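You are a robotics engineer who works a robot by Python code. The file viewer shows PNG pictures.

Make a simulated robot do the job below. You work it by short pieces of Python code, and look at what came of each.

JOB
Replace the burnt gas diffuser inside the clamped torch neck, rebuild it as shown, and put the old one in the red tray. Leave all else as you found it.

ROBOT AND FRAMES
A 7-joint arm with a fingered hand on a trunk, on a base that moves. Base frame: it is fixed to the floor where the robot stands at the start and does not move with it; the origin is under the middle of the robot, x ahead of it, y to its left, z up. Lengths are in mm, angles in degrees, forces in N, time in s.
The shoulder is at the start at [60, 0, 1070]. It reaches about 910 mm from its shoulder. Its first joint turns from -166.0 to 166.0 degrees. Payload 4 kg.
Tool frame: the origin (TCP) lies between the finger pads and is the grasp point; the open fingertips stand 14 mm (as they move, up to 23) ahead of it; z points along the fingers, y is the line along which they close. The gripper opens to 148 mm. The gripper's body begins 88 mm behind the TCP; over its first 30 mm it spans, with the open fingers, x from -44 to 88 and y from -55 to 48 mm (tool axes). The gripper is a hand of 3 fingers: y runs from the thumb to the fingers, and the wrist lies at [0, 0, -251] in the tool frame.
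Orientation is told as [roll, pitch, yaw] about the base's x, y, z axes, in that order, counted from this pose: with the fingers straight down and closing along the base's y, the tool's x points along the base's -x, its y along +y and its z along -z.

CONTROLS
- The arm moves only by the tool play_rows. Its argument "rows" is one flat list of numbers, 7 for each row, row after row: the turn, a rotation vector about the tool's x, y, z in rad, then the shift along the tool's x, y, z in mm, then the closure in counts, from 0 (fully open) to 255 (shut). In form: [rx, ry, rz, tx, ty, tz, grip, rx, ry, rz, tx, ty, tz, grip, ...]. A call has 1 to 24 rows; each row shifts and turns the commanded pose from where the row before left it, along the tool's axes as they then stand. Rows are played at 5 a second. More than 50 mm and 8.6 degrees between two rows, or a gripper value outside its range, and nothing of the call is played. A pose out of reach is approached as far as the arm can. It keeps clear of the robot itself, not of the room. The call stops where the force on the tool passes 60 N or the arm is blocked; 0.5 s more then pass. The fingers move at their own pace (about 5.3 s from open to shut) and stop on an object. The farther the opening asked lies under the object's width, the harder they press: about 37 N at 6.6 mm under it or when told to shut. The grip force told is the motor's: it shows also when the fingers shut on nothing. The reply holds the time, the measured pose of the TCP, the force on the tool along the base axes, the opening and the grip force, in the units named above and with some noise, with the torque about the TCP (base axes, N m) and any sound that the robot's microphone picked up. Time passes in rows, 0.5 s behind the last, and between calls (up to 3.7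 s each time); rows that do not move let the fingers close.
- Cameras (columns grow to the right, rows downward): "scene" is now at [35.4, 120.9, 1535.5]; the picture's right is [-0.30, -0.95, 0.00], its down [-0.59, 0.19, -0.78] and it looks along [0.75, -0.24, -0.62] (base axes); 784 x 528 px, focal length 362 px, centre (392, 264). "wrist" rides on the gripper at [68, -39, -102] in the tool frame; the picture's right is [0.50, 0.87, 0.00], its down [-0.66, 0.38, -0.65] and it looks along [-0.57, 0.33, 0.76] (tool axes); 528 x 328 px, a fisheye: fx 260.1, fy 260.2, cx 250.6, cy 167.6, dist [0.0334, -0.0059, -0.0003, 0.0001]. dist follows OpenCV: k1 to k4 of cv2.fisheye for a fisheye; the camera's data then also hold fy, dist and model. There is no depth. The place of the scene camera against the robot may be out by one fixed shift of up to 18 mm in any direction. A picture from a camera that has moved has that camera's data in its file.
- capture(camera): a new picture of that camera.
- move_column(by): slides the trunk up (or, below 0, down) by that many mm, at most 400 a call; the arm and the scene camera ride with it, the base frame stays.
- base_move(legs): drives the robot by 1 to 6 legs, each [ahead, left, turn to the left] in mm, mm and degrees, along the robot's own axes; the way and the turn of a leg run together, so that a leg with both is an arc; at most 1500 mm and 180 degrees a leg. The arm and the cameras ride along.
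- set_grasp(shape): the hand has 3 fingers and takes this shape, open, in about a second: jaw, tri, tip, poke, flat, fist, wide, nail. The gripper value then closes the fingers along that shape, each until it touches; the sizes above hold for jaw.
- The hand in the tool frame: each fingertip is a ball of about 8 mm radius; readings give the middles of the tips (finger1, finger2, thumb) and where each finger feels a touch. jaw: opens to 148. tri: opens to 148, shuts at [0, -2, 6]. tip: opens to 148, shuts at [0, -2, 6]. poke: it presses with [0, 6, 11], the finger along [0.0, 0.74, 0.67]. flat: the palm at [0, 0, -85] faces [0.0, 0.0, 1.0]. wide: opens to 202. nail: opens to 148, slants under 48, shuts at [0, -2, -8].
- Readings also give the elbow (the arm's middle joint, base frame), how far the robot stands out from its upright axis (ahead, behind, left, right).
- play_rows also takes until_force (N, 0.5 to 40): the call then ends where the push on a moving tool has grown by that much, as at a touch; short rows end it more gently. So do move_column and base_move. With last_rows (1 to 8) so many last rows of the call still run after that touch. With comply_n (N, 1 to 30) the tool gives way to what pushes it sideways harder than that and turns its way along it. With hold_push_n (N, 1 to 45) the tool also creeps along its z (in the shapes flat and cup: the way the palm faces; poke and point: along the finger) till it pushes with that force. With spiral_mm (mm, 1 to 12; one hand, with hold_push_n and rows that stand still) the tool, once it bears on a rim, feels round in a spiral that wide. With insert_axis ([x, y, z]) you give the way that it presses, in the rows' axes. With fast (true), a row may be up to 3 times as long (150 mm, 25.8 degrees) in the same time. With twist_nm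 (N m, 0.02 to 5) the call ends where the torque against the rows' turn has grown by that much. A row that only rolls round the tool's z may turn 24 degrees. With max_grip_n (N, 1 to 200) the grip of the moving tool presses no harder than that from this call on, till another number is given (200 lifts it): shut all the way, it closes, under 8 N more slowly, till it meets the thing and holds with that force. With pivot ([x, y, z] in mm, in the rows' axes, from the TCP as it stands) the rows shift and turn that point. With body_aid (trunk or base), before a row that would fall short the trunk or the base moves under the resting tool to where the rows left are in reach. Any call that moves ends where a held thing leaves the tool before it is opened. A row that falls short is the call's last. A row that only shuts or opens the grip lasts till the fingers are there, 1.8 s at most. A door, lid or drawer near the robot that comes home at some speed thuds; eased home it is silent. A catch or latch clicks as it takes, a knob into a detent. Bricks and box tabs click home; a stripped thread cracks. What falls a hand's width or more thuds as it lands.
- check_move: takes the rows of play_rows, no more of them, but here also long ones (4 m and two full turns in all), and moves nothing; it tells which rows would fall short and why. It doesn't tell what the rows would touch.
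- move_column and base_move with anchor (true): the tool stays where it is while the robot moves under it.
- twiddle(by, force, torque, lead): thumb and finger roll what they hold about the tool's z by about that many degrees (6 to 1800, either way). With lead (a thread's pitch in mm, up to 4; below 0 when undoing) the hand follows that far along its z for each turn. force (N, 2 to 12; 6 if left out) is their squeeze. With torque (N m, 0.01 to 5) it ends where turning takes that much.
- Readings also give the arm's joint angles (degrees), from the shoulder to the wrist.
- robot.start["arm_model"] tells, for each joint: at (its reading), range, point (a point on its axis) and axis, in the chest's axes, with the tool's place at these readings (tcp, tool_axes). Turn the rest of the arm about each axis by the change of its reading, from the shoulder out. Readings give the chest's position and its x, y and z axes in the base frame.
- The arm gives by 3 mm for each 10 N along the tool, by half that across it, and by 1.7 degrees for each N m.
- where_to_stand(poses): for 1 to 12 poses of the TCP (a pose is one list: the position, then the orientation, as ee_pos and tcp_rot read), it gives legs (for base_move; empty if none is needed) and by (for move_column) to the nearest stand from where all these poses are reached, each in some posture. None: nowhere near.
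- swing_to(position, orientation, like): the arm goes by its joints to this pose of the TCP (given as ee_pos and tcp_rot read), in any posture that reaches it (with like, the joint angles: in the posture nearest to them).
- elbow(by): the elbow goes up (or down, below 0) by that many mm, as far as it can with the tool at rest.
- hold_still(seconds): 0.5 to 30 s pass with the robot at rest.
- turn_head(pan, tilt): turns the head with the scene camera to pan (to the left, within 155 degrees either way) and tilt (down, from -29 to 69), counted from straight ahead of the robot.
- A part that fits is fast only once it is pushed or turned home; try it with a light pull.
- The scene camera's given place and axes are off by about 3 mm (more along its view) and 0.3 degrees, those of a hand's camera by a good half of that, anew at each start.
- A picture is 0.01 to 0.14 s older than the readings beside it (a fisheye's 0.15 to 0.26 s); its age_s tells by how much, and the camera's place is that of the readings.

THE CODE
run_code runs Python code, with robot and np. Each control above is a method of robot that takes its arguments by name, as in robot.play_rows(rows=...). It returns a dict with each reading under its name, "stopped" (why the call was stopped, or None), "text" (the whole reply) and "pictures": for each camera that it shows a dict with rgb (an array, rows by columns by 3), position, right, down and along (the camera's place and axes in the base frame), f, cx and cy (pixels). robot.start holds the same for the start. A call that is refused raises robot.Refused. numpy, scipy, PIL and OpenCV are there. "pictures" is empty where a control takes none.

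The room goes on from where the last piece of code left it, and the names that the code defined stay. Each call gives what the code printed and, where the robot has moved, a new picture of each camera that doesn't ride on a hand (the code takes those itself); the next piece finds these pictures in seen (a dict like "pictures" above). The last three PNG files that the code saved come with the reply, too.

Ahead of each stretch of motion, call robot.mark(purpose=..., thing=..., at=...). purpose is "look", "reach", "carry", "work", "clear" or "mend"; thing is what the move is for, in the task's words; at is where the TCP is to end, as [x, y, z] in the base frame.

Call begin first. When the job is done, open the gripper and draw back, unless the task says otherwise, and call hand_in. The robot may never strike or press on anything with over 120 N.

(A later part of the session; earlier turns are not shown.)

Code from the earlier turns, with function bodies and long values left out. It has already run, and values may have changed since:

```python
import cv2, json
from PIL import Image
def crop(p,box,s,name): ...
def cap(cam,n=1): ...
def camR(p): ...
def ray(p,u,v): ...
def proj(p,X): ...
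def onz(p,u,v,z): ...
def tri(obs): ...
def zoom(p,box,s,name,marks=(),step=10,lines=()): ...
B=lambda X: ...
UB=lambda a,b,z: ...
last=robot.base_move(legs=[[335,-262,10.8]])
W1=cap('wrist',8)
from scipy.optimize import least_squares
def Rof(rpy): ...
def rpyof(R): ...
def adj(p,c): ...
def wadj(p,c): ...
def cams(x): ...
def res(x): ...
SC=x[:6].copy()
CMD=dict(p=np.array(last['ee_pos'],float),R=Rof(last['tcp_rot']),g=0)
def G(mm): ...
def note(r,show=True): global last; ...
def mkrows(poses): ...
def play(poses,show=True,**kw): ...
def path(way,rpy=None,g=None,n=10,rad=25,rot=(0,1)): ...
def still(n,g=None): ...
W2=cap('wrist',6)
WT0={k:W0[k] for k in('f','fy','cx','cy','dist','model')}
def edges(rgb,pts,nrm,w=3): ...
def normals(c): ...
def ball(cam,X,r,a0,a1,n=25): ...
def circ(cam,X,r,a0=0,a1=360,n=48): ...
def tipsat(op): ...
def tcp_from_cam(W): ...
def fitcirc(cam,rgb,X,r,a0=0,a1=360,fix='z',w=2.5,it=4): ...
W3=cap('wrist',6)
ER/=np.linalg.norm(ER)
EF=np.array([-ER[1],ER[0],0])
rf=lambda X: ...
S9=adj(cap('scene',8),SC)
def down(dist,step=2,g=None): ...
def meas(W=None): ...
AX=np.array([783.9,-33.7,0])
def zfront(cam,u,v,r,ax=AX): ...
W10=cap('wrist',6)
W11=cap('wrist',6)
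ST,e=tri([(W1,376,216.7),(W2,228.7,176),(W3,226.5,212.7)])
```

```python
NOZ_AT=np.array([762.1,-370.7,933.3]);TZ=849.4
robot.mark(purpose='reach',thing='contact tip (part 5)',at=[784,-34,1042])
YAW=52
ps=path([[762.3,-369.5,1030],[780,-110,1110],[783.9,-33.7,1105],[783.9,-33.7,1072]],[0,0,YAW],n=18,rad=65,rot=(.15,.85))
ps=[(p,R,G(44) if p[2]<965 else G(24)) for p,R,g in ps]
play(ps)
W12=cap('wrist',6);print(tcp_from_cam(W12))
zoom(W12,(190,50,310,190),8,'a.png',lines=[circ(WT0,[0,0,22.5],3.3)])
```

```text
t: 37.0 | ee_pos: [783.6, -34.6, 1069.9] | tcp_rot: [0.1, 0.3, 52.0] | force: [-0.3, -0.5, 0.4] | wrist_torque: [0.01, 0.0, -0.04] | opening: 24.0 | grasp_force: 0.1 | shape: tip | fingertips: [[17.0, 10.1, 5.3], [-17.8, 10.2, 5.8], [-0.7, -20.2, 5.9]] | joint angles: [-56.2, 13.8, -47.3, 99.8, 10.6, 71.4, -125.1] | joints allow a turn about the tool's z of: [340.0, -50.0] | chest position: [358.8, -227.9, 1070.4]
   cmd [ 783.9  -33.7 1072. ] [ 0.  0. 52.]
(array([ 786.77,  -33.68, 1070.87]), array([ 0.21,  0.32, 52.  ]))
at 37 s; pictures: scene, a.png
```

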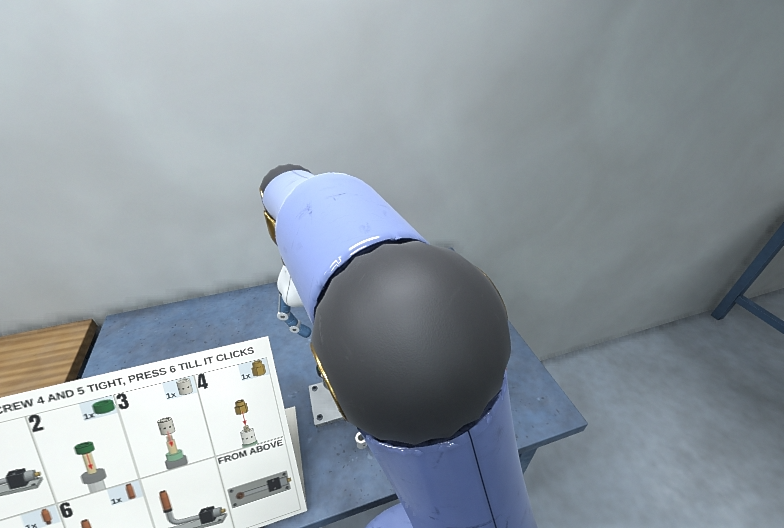

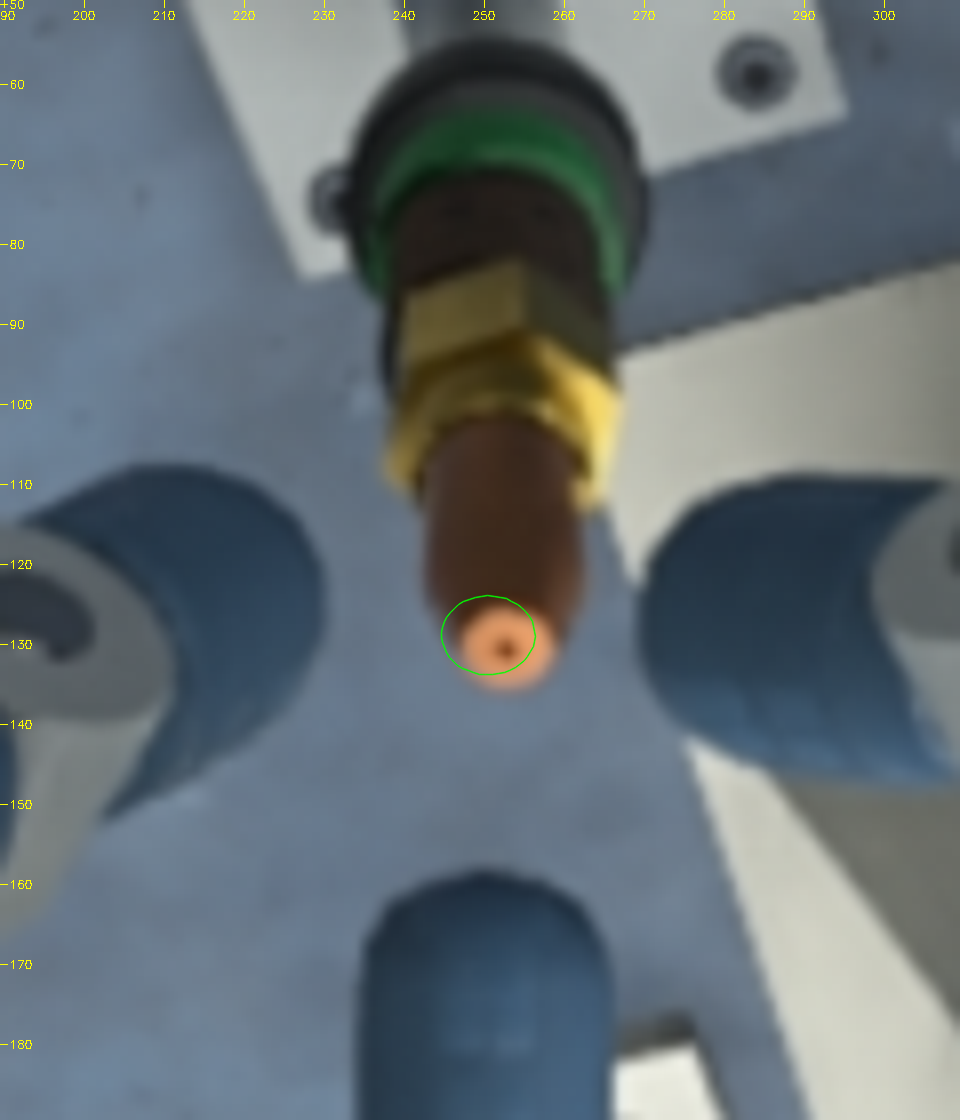

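```python
GC=-0.3*ER+0.0*EF
X=onz(WT0,252.8,130.5,20.9);print(rf(X))
Rm=Rof(meas(W12)[1]);d=Rm@(X-GC-[0,0,-7.0]);print(d)
play(path([CMD['p']+d],g=G(20),n=4))
W13=cap('wrist',6);print(tcp_from_cam(W13))
zoom(W13,(190,60,310,200),8,'a.png',lines=[circ(WT0,GC+[0,0,-7],3.3)])
```

```text
[ 1.26  0.01 20.9 ]
[ -1.7    0.15 -27.89]
t: 38.2 | ee_pos: [783.1, -35.0, 1041.2] | tcp_rot: [0.1, 0.3, 51.9] | force: [0.8, 0.6, -0.2] | wrist_torque: [-0.02, 0.01, 0.0] | opening: 18.7 | grasp_force: 0.1 | shape: tip | fingertips: [[14.6, 8.9, 6.6], [-15.5, 9.3, 5.6], [-0.2, -18.2, 6.4]] | joint angles: [-55.4, 14.9, -46.3, 103.4, 11.7, 66.9, -126.0] | joints allow a turn about the tool's z of: [340.0, -50.0] | chest position: [358.8, -227.8, 1070.4]
   cmd [ 782.2   -33.55 1044.11] [ 0.  0. 52.]
(array([ 784.49,  -33.75, 1042.88]), array([ 0.23,  0.32, 52.04]))
at 38 s; pictures: scene, a.png
```

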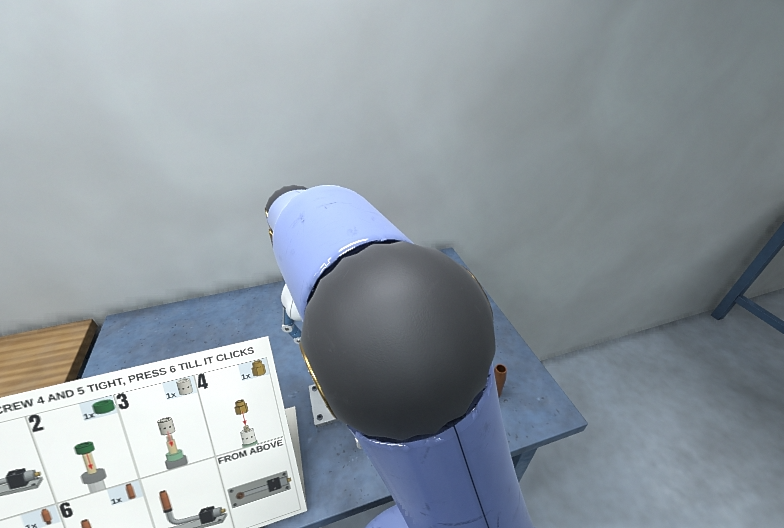

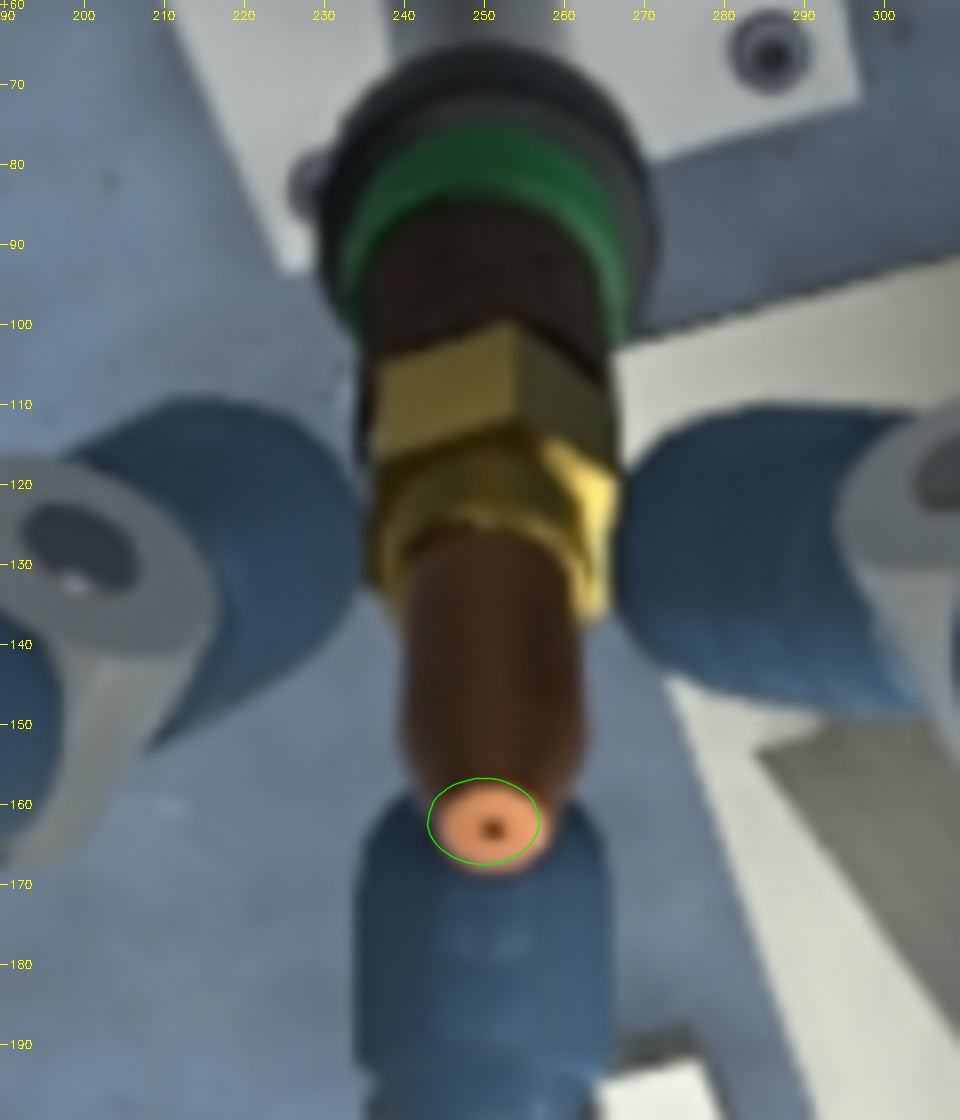

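```python
robot.mark(purpose='work',thing='contact tip (part 5)',at=[784,-34,1048])
note(robot.twiddle(by=-180,force=6,lead=-1.0))
W14=cap('wrist',6);print(tcp_from_cam(W14))
zoom(W14,(190,60,310,200),8,'a.png',lines=[circ(WT0,GC+[0,0,-7],3.3)])
```

```text
t: 53.5 | ee_pos: [784.8, -32.6, 1043.2] | tcp_rot: [0.2, 0.6, 52.4] | force: [-0.3, 0.9, 0.3] | mean force: [-0.09, 0.17, 0.31] | wrist_torque: [0.0, -0.01, 0.01] | opening: 13.4 | grasp_force: 0.2 | shape: tip | fingertips: [[14.1, 8.3, 6.3], [-12.6, 6.6, 5.0], [-0.1, -14.7, 6.6]] | joint angles: [-42.9, 13.3, -31.2, 102.5, 7.4, 67.0, -122.5] | chest position: [358.8, -227.8, 1070.4] | fingers rolled: -180.0 | strokes: 2
   cmd [ 782.2   -33.55 1044.11] [ 0.  0. 52.]
(array([ 785.01,  -32.81, 1044.16]), array([ 0.3 ,  0.55, 52.58]))
at 54 s; pictures: scene, a.png
```

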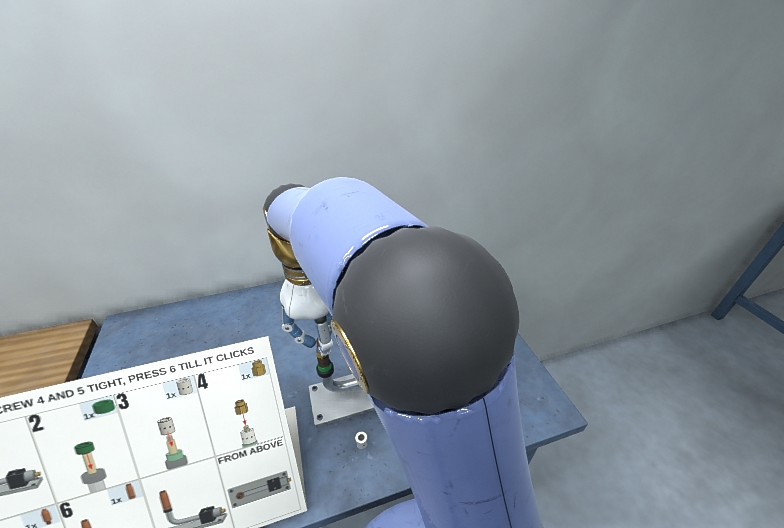

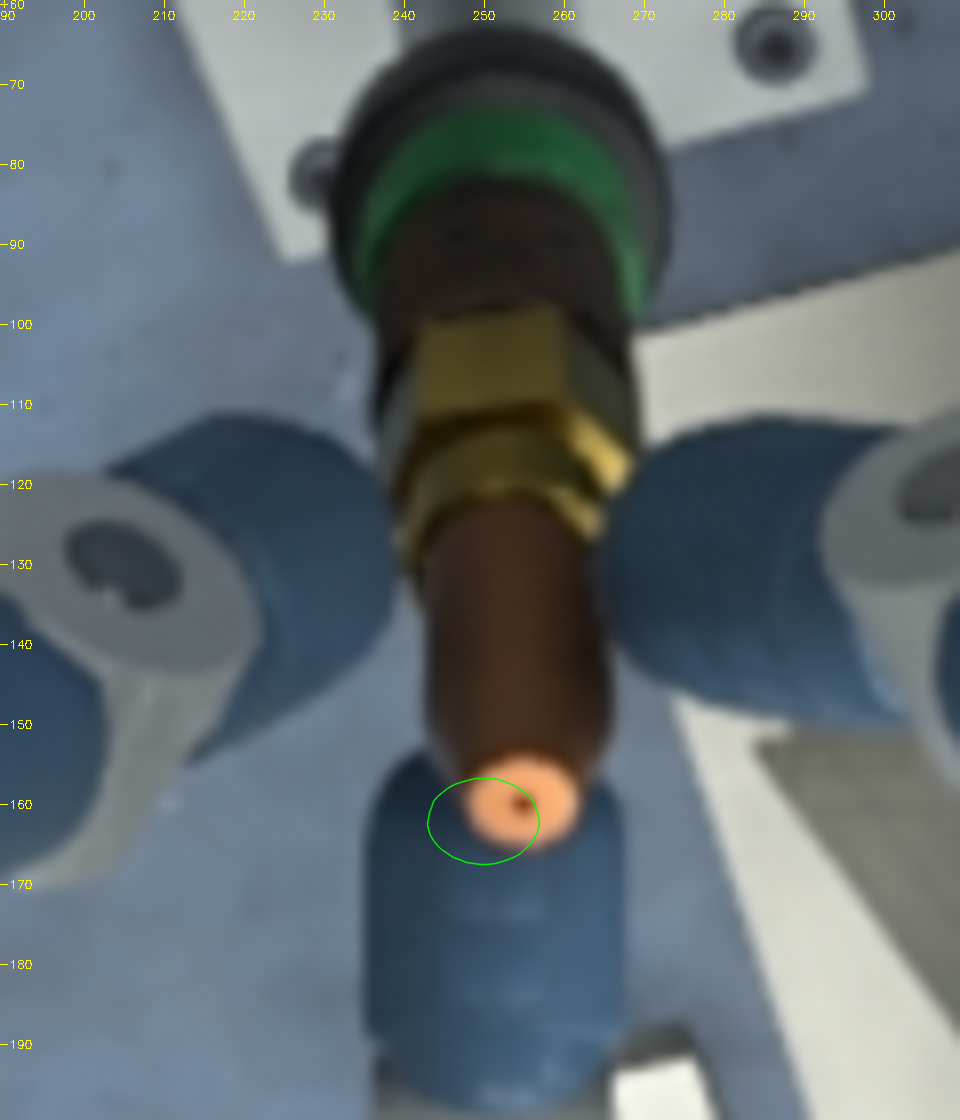

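```python
def bright(W,g=.6): return (255*(W['rgb']/255.)**g).astype(np.uint8)
W14=cap('wrist',16)
Image.fromarray(np.hstack([zoom(bright(W),(220,58,300,175),9,None,step=5 if 0 else 10) for W in(W13,W14)])).save('a.png')
def shift(Wa,Wb,box):
    a=cv2.cvtColor(Wa['rgb'],cv2.COLOR_RGB2GRAY).astype(np.float32);b=cv2.cvtColor(Wb['rgb'],cv2.COLOR_RGB2GRAY).astype(np.float32)
    x0,y0,x1,y1=box;t=a[y0:y1,x0:x1];m=10
    X0,Y0=max(0,x0-m),max(0,y0-m)
    r=cv2.matchTemplate(b[Y0:y1+m,X0:x1+m],t,cv2.TM_CCOEFF_NORMED);_,_,_,l=cv2.minMaxLoc(r)
    M=np.float32([[1,0,X0+l[0]],[0,1,Y0+l[1]]]);c,M=cv2.findTransformECC(t,b,M,cv2.MOTION_TRANSLATION,(3,100,1e-6),None,1)
    return M[:,2]-[x0,y0],c
for k,b in {'hole':(278,57,294,74),'collar':(230,62,272,73),'ring':(234,73,268,88),'neck rim':(243,121,257,129),'tip top':(243,156,260,170)}.items(): print(k,shift(W13,W14,b))
zoom(W14,(0,0,528,328),3,'b.png',step=20)
S14=adj(cap('scene',8),SC)
Image.fromarray(np.hstack([zoom(S,(300,325,345,385),14,None,step=5) for S in(S9,S14)])).save('c.png')
```

```text
hole (array([ 0.63, -1.07]), 0.9953167502198149)
collar (array([ 1.35, -2.34]), 0.9964422503494236)
ring (array([ 1.74, -2.58]), 0.9626789460563442)
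neck rim (array([ 3.08, -3.96]), 0.7342346676541558)
tip top (array([ 3.59, -3.3 ]), 0.9872200459534316)
at 54 s; pictures: a.png, b.png, c.png
```

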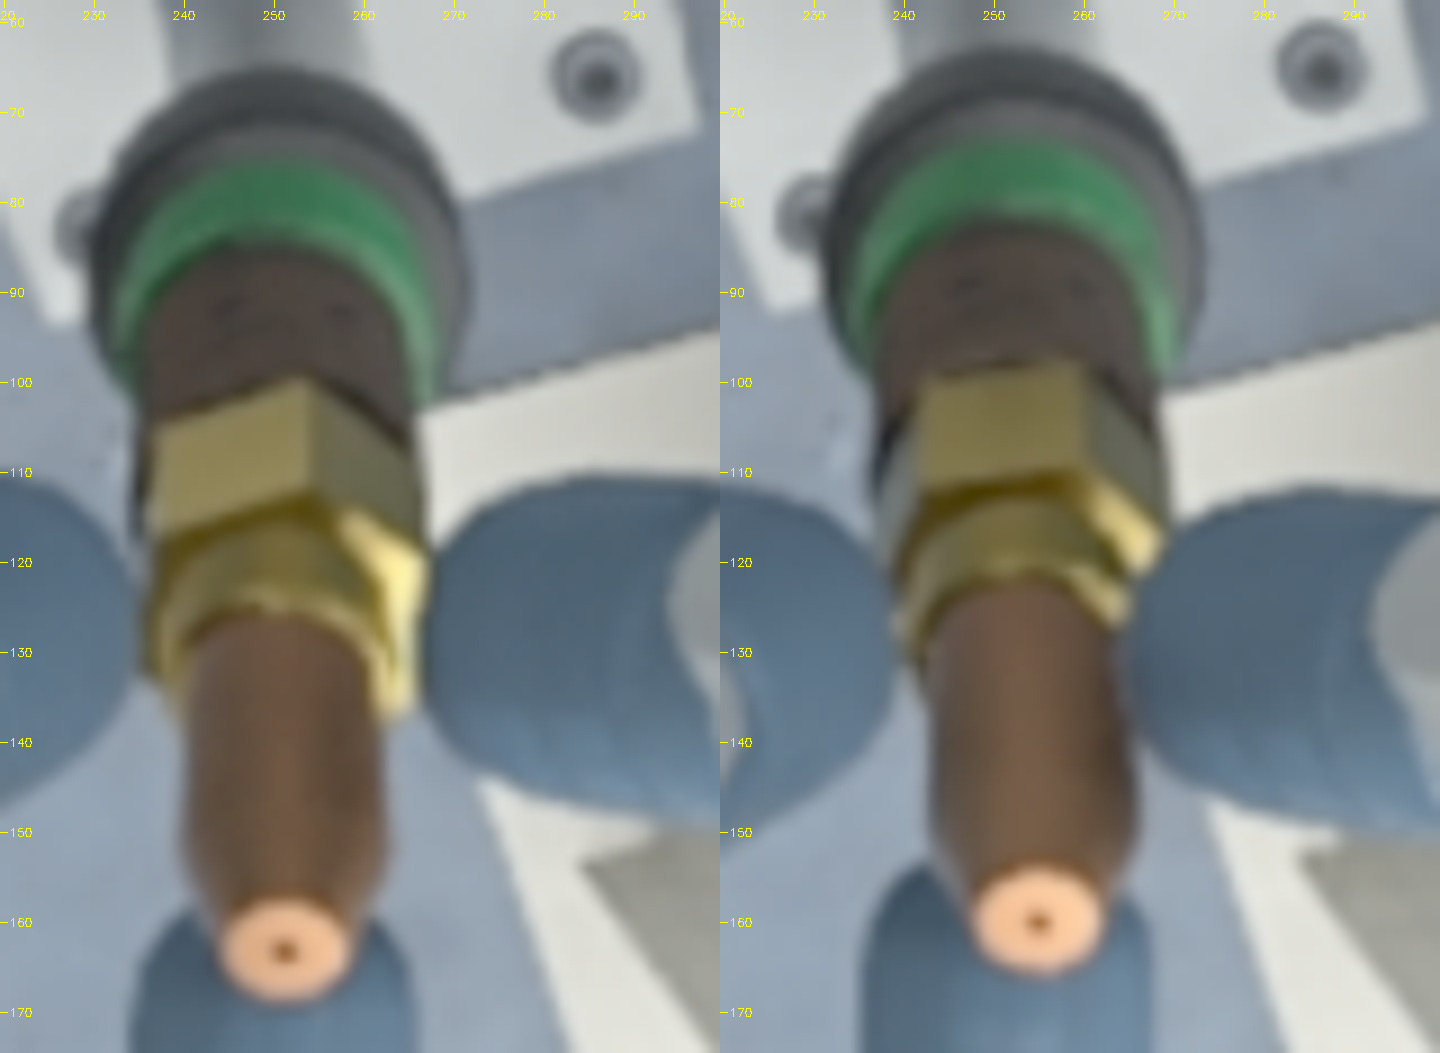

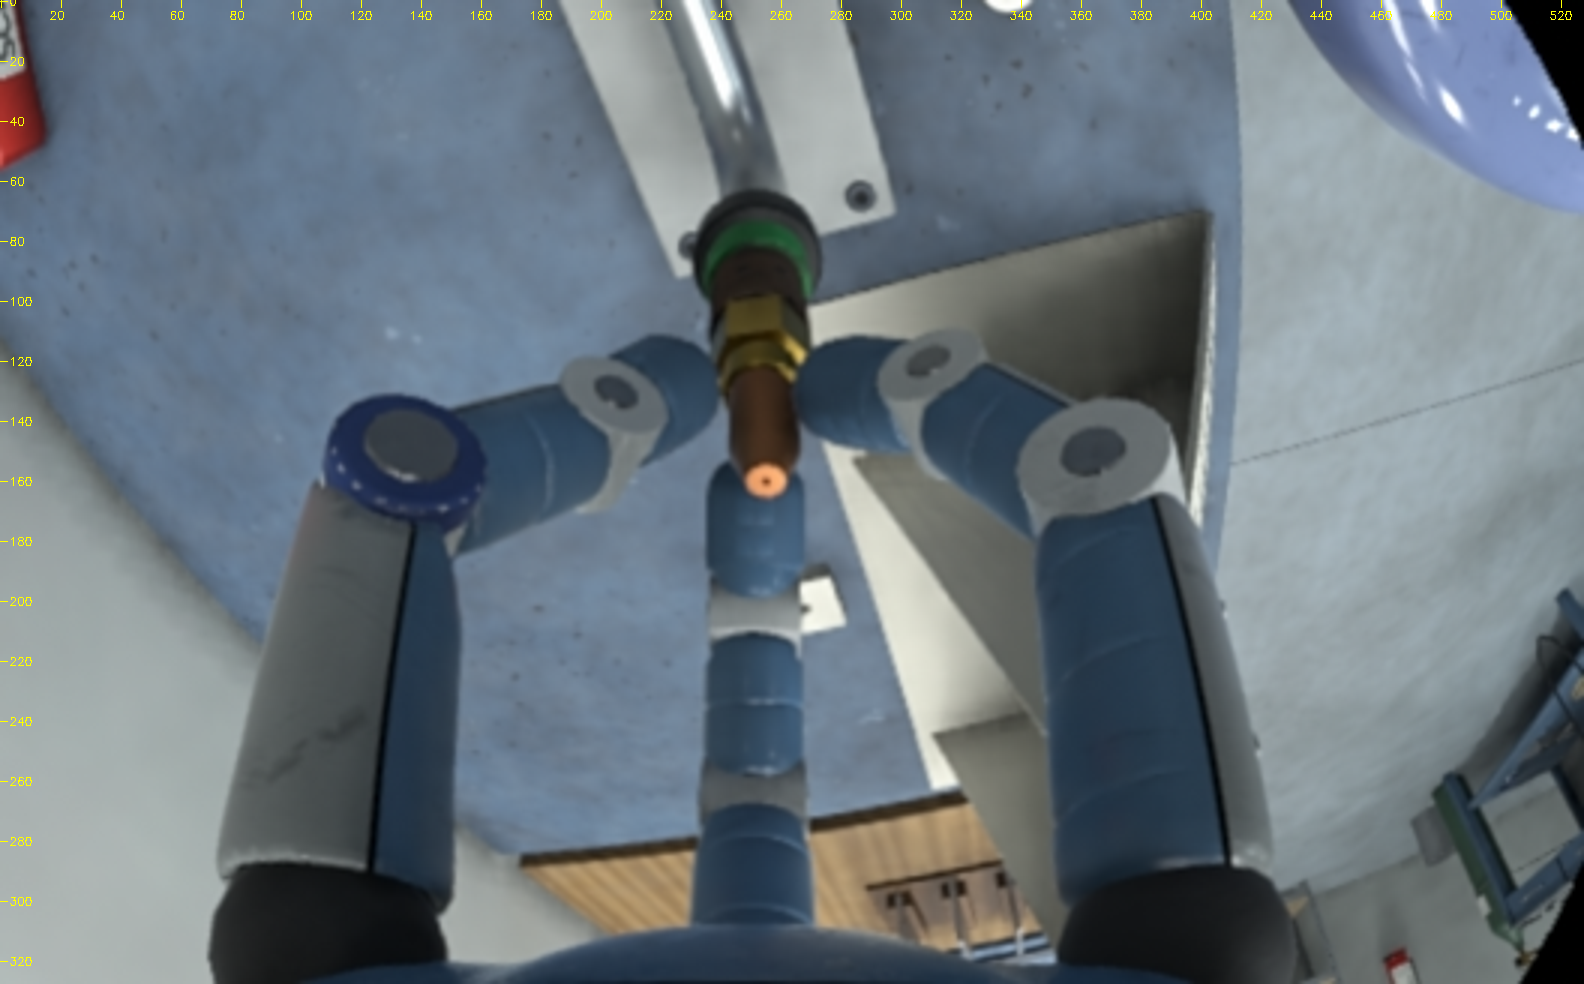

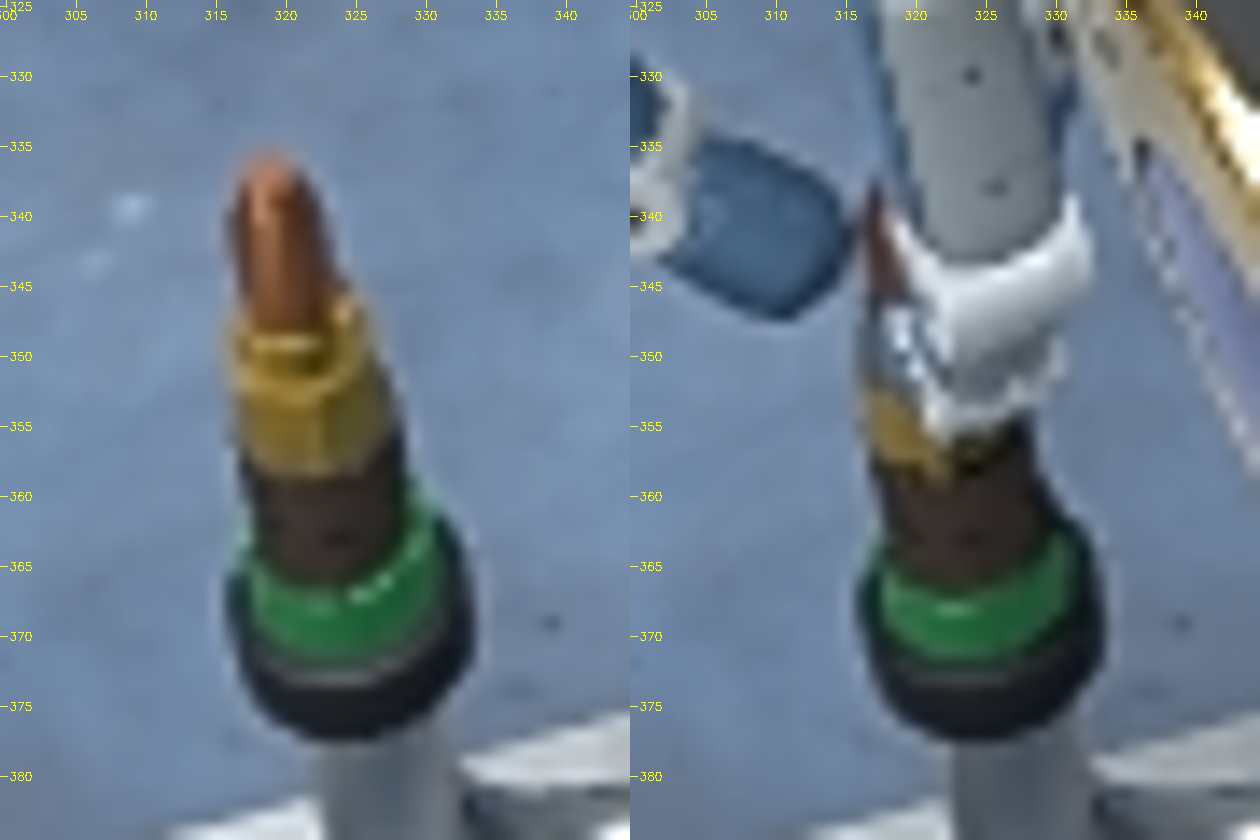

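```python
CMD['p']=np.array([785.2,-33.0,1043.6]);CMD['R']=Rof([0.25,0.55,52.5])
X=onz(WT0,255,160,-6.5);d=CMD['R']@(X-GC-[0,0,-6.5]);print(rf(X),d)
play([(CMD['p']+d*.8,Rof([0.1,0.2,52.5]),G(14))])
W15=cap('wrist',6);print(tcp_from_cam(W15),shift(W14,W15,(246,152,264,167)))
note(robot.twiddle(by=-720,force=5,lead=-1.0))
W16=cap('wrist',6);print(tcp_from_cam(W16))
Image.fromarray(np.hstack([zoom(bright(W),(215,55,295,180),9,None) for W in(W15,W16)])).save('a.png')
```

```text
[ 2.1  -0.97 -6.5 ] [-2.51 -0.65  0.03]
t: 54.2 | ee_pos: [783.8, -33.9, 1042.9] | tcp_rot: [0.0, 0.4, 52.4] | force: [-0.5, -0.2, 0.2] | wrist_torque: [-0.01, 0.02, 0.0] | opening: 12.7 | grasp_force: 0.1 | shape: tip | fingertips: [[12.1, 7.3, 4.5], [-12.6, 6.6, 5.0], [-0.5, -14.2, 6.1]] | joint angles: [-43.3, 12.6, -31.2, 103.4, 6.8, 66.2, -122.0] | joints allow a turn about the tool's z of: [340.0, -50.0] | chest position: [358.7, -227.8, 1070.4]
   cmd [ 783.19  -33.52 1043.62] [ 0.1  0.2 52.5]
(array([ 784.34,  -32.43, 1043.26]), array([-0.13,  0.29, 52.47])) (array([-3.5 ,  2.02]), 0.9937736217419806)
t: 100.9 | ee_pos: [782.9, -34.5, 1044.8] | tcp_rot: [0.2, 0.9, 52.8] | force: [-0.2, 0.3, 0.7] | mean force: [0.07, -0.38, -0.19] | wrist_torque: [0.01, 0.0, -0.01] | opening: 11.3 | grasp_force: 0.1 | shape: tip | fingertips: [[11.6, 7.5, 5.9], [-12.4, 6.6, 6.2], [-0.5, -14.2, 6.1]] | joint angles: [-13.8, 11.3, 2.8, 102.7, -0.8, 66.9, -115.4] | chest position: [358.8, -227.8, 1070.4] | fingers rolled: -720.0 | strokes: 5
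   cmd [ 783.19  -33.52 1043.62] [ 0.1  0.2 52.5]
(array([ 783.01,  -32.77, 1045.25]), array([ 0.26,  0.87, 52.88]))
at 101 s; pictures: scene, a.png
```

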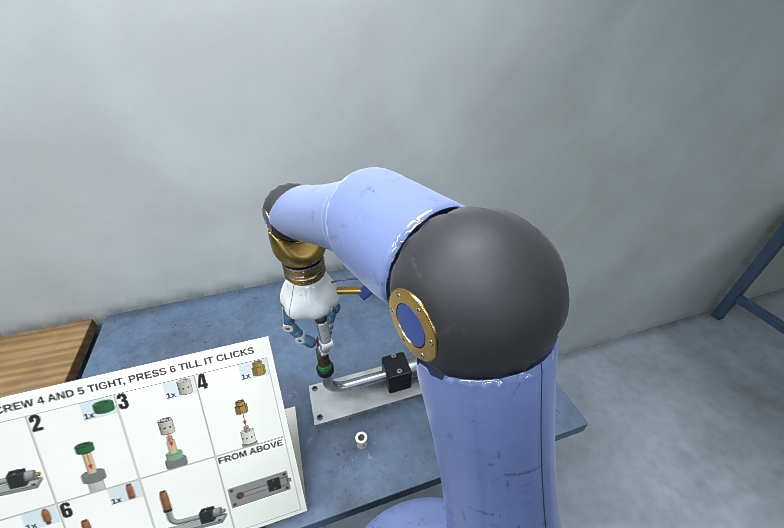

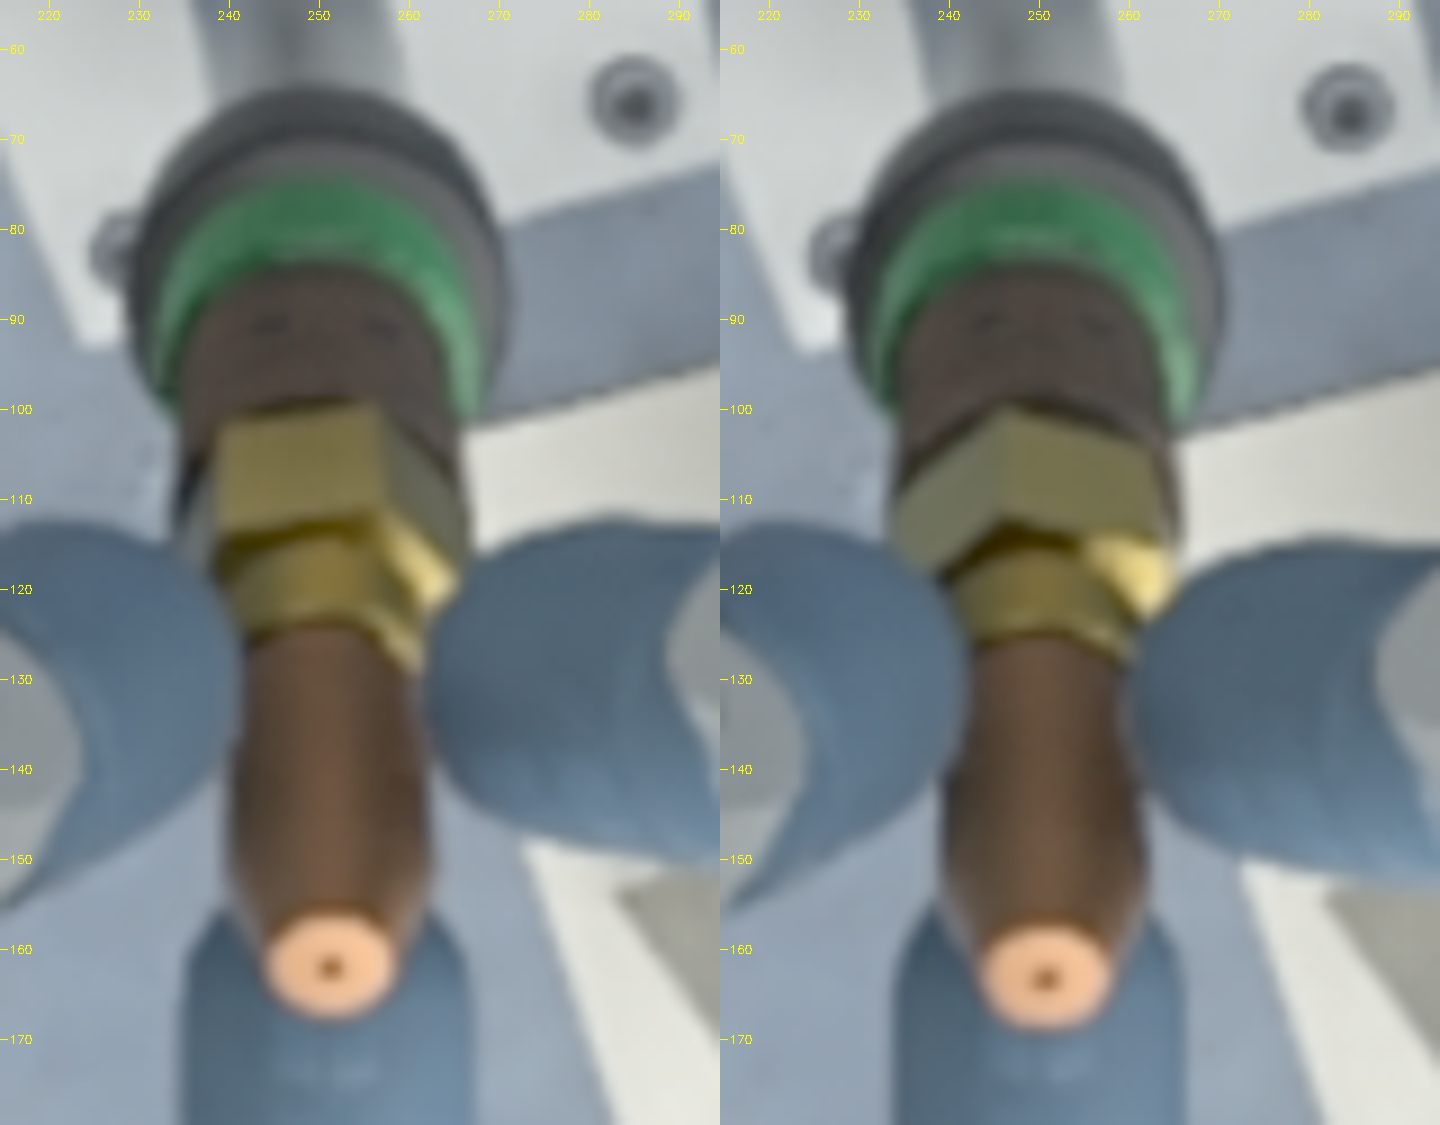

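```python
robot.mark(purpose='work',thing='tip holder (part 4) with contact tip (part 5)',at=[784,-34,1050])
note(robot.twiddle(by=-720,force=5,lead=-1.0))
W17=cap('wrist',6);print(tcp_from_cam(W17))
Image.fromarray(np.hstack([zoom(bright(W),(215,55,295,180),9,None) for W in(W16,W17)])).save('a.png')
```

```text
t: 148.2 | ee_pos: [784.2, -34.9, 1051.3] | tcp_rot: [-0.2, 1.2, 53.2] | force: [-0.4, -0.2, -0.9] | wrist_torque: [0.01, 0.02, 0.0] | opening: 6.9 | grasp_force: 4.5 | shape: tip | fingertips: [[9.8, 7.0, 5.8], [-10.5, 5.7, 6.1], [0.3, -10.7, 5.6]] | touch: [[4.6, 3.5, 6.1], [-4.4, 2.4, 7.0], [1.5, -5.2, 5.5]] | joint angles: [-3.7, 11.3, 14.5, 101.8, -3.8, 68.3, -113.2] | chest position: [358.8, -227.8, 1070.4] | fingers rolled: -720.0 | strokes: 5 | stopped: it has come off its thread and is still held
   cmd [ 783.19  -33.52 1043.62] [ 0.1  0.2 52.5]
(array([ 784.25,  -33.96, 1051.21]), array([-0.07,  1.14, 53.28]))
at 148 s; pictures: scene, a.png
```

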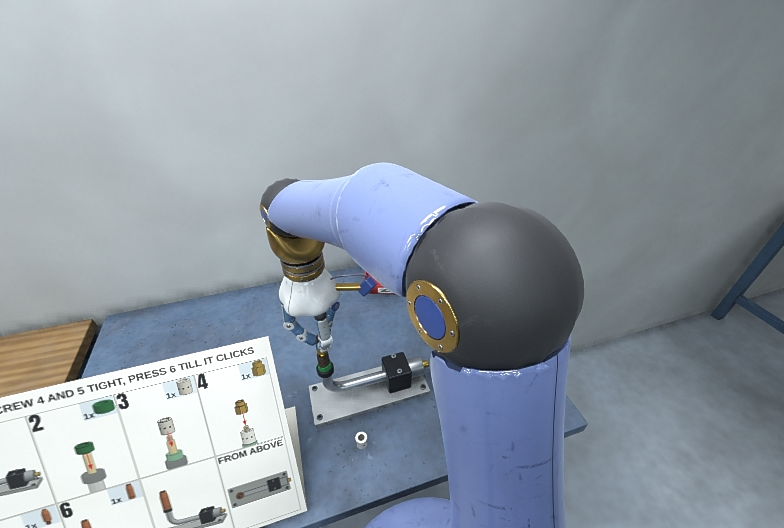

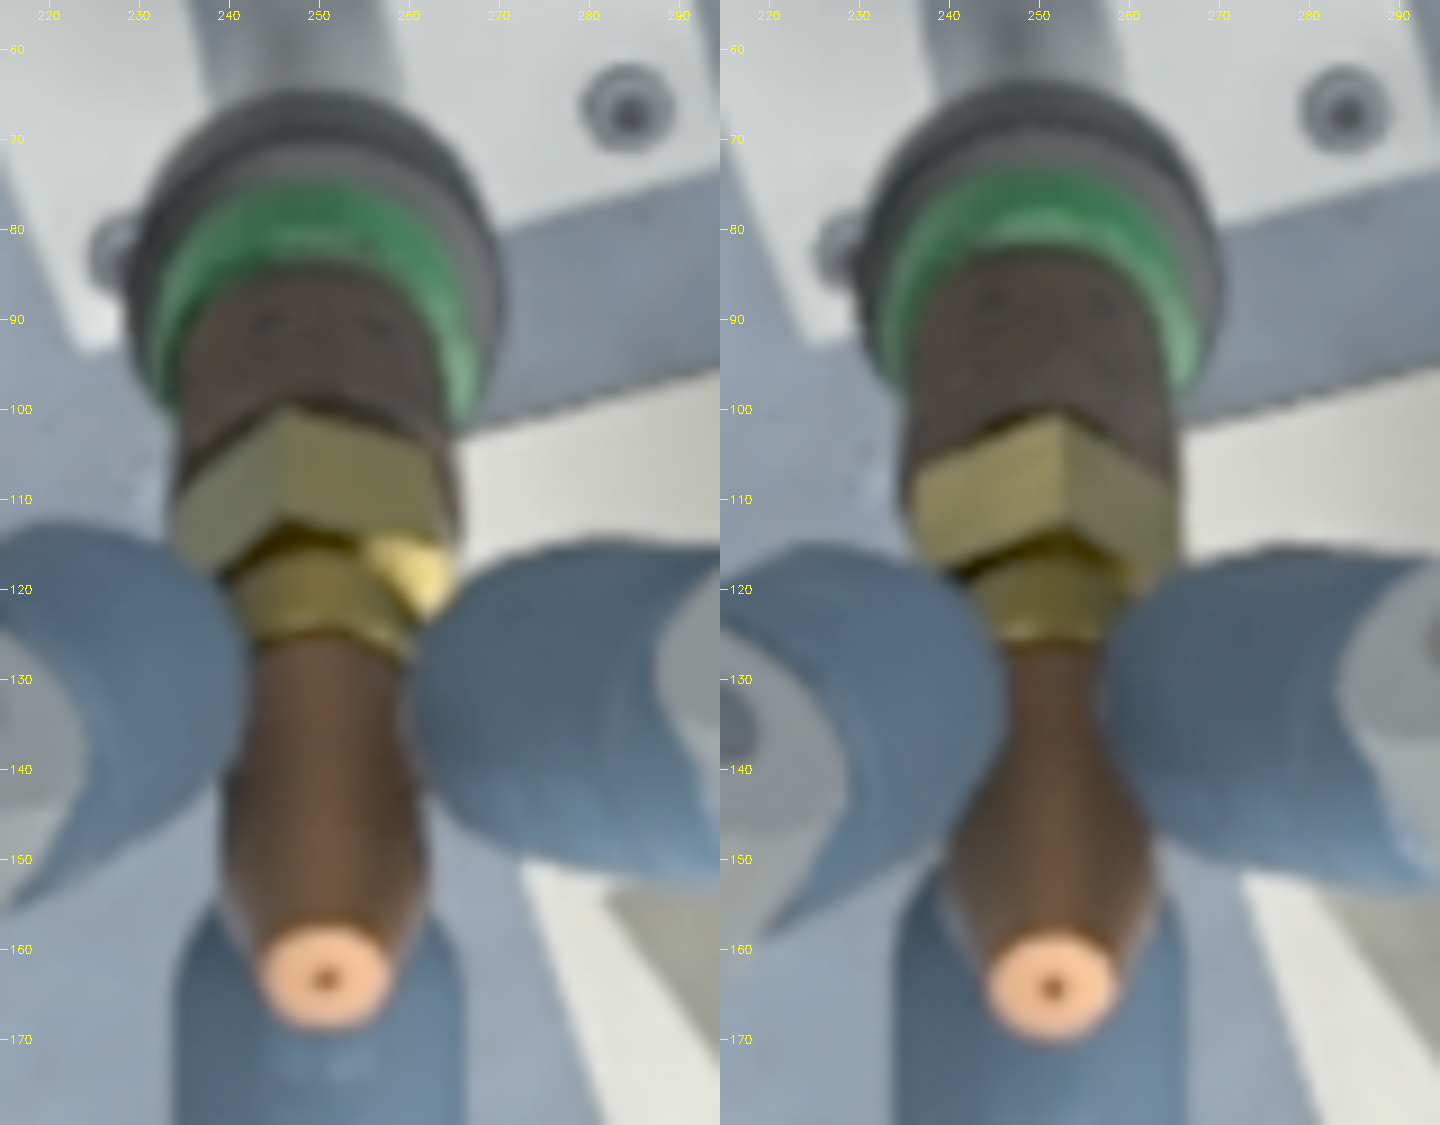

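```python
def resync(W=None):
    p,r=meas(W);CMD['p']=p;CMD['R']=Rof(r)
resync(W17);CMD['g']=255.
HOL_SPOT=UB(655,-395,0);print(HOL_SPOT)
robot.mark(purpose='carry',thing='tip holder (part 4) with contact tip (part 5)',at=[round(HOL_SPOT[0]),round(HOL_SPOT[1]),887])
p0=CMD['p'].copy();up=[(p0+[0,0,z],CMD['R'].copy(),255.) for z in(3,8)]
CMD['p']=p0+[0,0,8]
ps=path([p0+[0,0,55],HOL_SPOT+[0,0,1010],HOL_SPOT+[0,0,895]],[0,0,25],n=16,rad=35,rot=(.1,.85));CMD['p']=p0
play(up+ps,max_grip_n=5)
W18=cap('wrist',6);print(tcp_from_cam(W18))
zoom(bright(W18),(190,60,310,200),8,'a.png')
S18=adj(cap('scene',8),SC);zoom(S18,(295,325,355,395),14,'b.png',step=5)
```

```text
[ 717.41 -265.27    0.  ]
t: 152.2 | ee_pos: [715.2, -265.4, 894.5] | tcp_rot: [-0.2, 0.2, 25.3] | force: [-0.2, -0.1, -0.2] | wrist_torque: [0.01, 0.0, -0.01] | opening: 6.9 | grasp_force: 4.8 | shape: tip | fingertips: [[9.8, 7.0, 5.8], [-10.5, 5.7, 6.1], [0.3, -10.7, 5.6]] | touch: [[4.4, 4.3, 6.1], [-4.5, 3.2, 6.2], [1.1, -5.3, 6.1]] | joint angles: [15.7, 9.8, -4.2, 136.9, 1.0, 33.3, -125.2] | joints allow a turn about the tool's z of: [360.0, -50.0] | chest position: [358.9, -227.9, 1070.4]
   cmd [ 717.41 -265.27  895.  ] [ 0.  0. 25.]
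(array([ 715.13, -265.61,  896.24]), array([-0.18,  0.03, 25.32]))
at 152 s; pictures: scene, a.png, b.png
```

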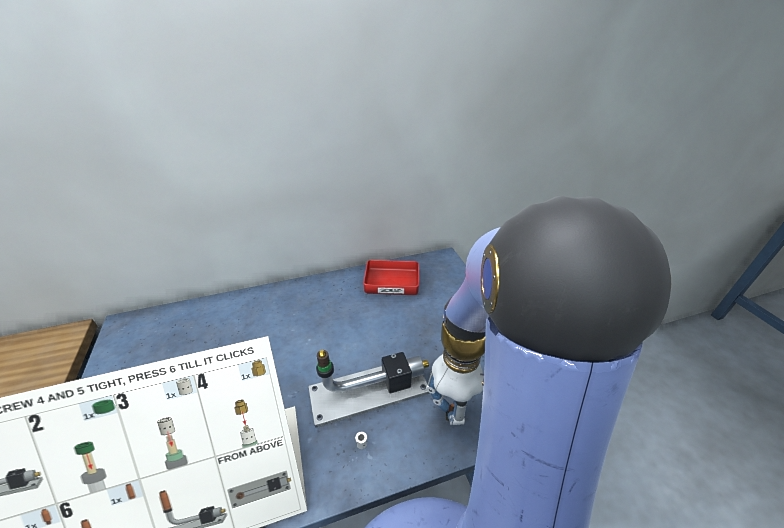

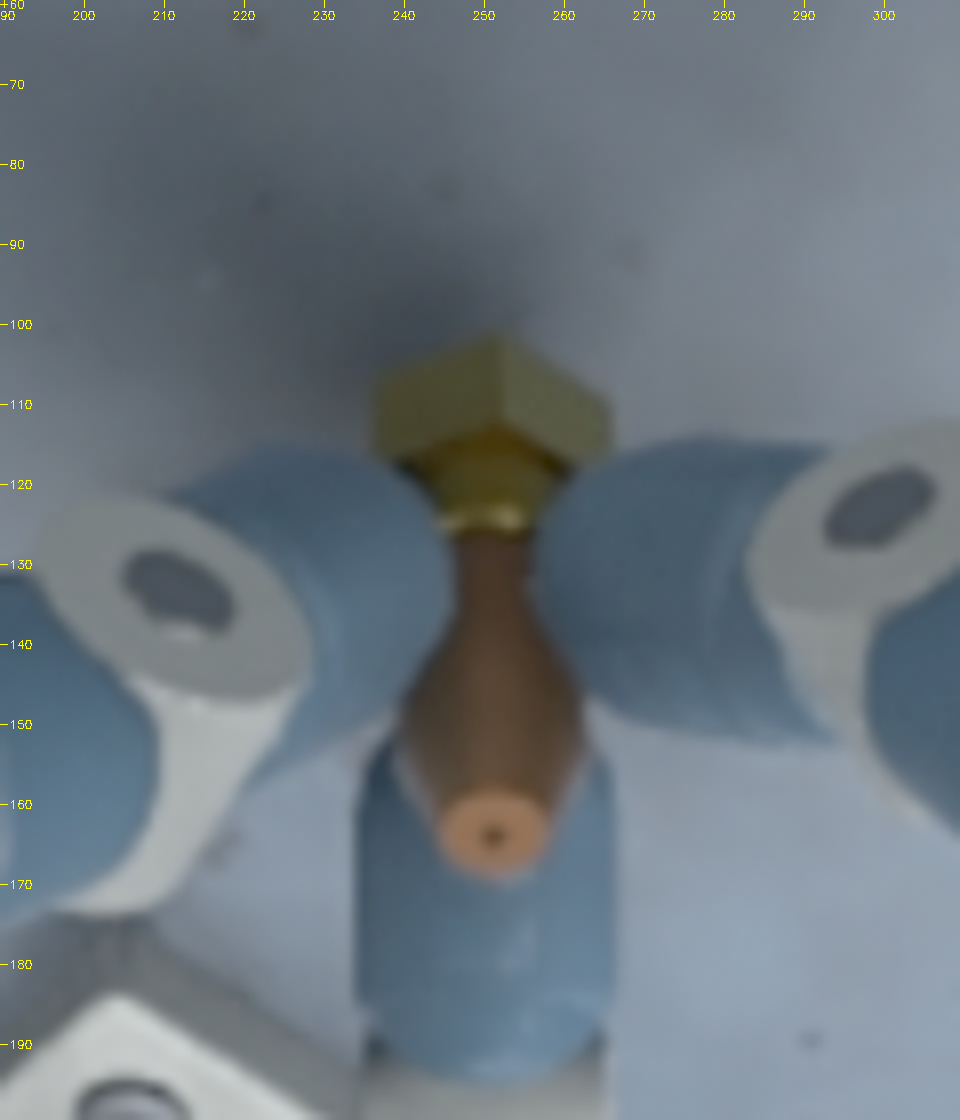

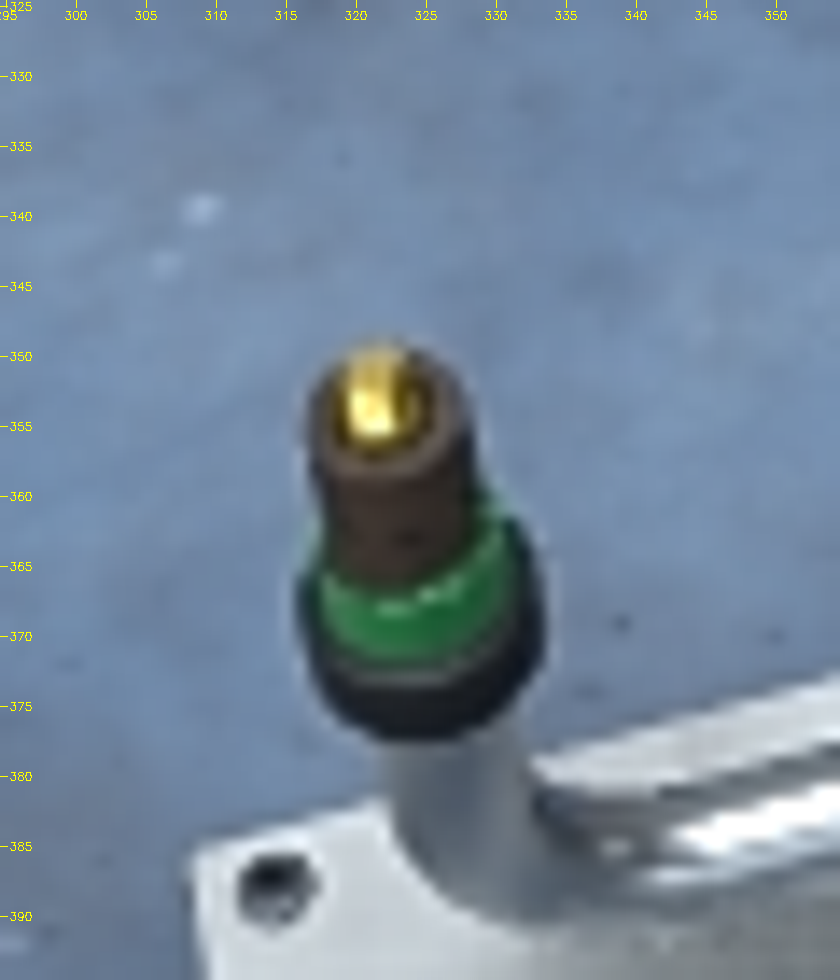

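```python
def touch(dist,step,F,**kw):
    p0=CMD['p'].copy();r=play(down(dist,step),until_force=F,**kw)
    if r['stopped']: CMD['p']=np.array([p0[0],p0[1],meas()[0][2]])
    return r
r=touch(13,1.5,1.5)
W19=cap('wrist',6);print(tcp_from_cam(W19))
if r['stopped']:
    robot.mark(purpose='clear',thing='tip holder (part 4) with contact tip (part 5)',at=[716,-265,930])
    play(still(3,G(30)))
W20=cap('wrist',6);print(tcp_from_cam(W20))
Image.fromarray(np.hstack([zoom(bright(W),(210,75,290,185),9,None) for W in(W19,W20)])).save('a.png')
```

```text
STOPPED stopped in row 9: the force on the tool changed by as much as was asked; the commanded pose now lies on the row's line, as far along as the tool got
t: 154.5 | ee_pos: [715.4, -266.0, 884.6] | tcp_rot: [-0.2, 0.2, 25.3] | force: [-0.7, 0.2, -0.2] | wrist_torque: [0.0, -0.01, 0.0] | opening: 7.0 | grasp_force: 4.2 | shape: tip | fingertips: [[9.8, 7.0, 5.8], [-10.5, 5.7, 6.1], [0.3, -10.7, 5.6]] | touch: [[5.4, 3.6, 6.1], [-4.9, 3.2, 6.4], [1.2, -6.6, 5.7]] | joint angles: [15.7, 11.4, -4.0, 137.3, 1.1, 31.3, -125.3] | joints allow a turn about the tool's z of: [360.0, -50.0] | chest position: [358.8, -227.9, 1070.4] | stopped in row 9: the force on the tool changed by as much as was asked; the commanded pose now lies on the row's line, as far along as the tool got
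   cmd [ 717.41 -265.27  882.  ] [ 0.  0. 25.]
(array([ 716.  , -264.36,  885.57]), array([-0.24, -0.03, 25.2 ]))
t: 156.2 | ee_pos: [715.4, -266.0, 884.5] | tcp_rot: [-0.2, 0.2, 25.3] | force: [-0.3, 0.2, -0.4] | mean force: [-0.01, 0.15, 0.24] | wrist_torque: [0.03, 0.01, -0.01] | opening: 28.4 | grasp_force: 0.1 | shape: tip | fingertips: [[20.0, 12.1, 6.5], [-19.8, 12.1, 5.9], [-0.8, -23.1, 7.0]] | joint angles: [15.7, 11.5, -4.0, 137.3, 1.2, 31.2, -125.3] | joints allow a turn about the tool's z of: [360.0, -50.0] | chest position: [358.8, -227.9, 1070.4]
   cmd [ 717.41 -265.27  885.09] [ 0.  0. 25.]
(array([ 715.91, -264.35,  885.49]), array([-0.23, -0.04, 25.2 ]))
at 156 s; pictures: scene, a.png
```

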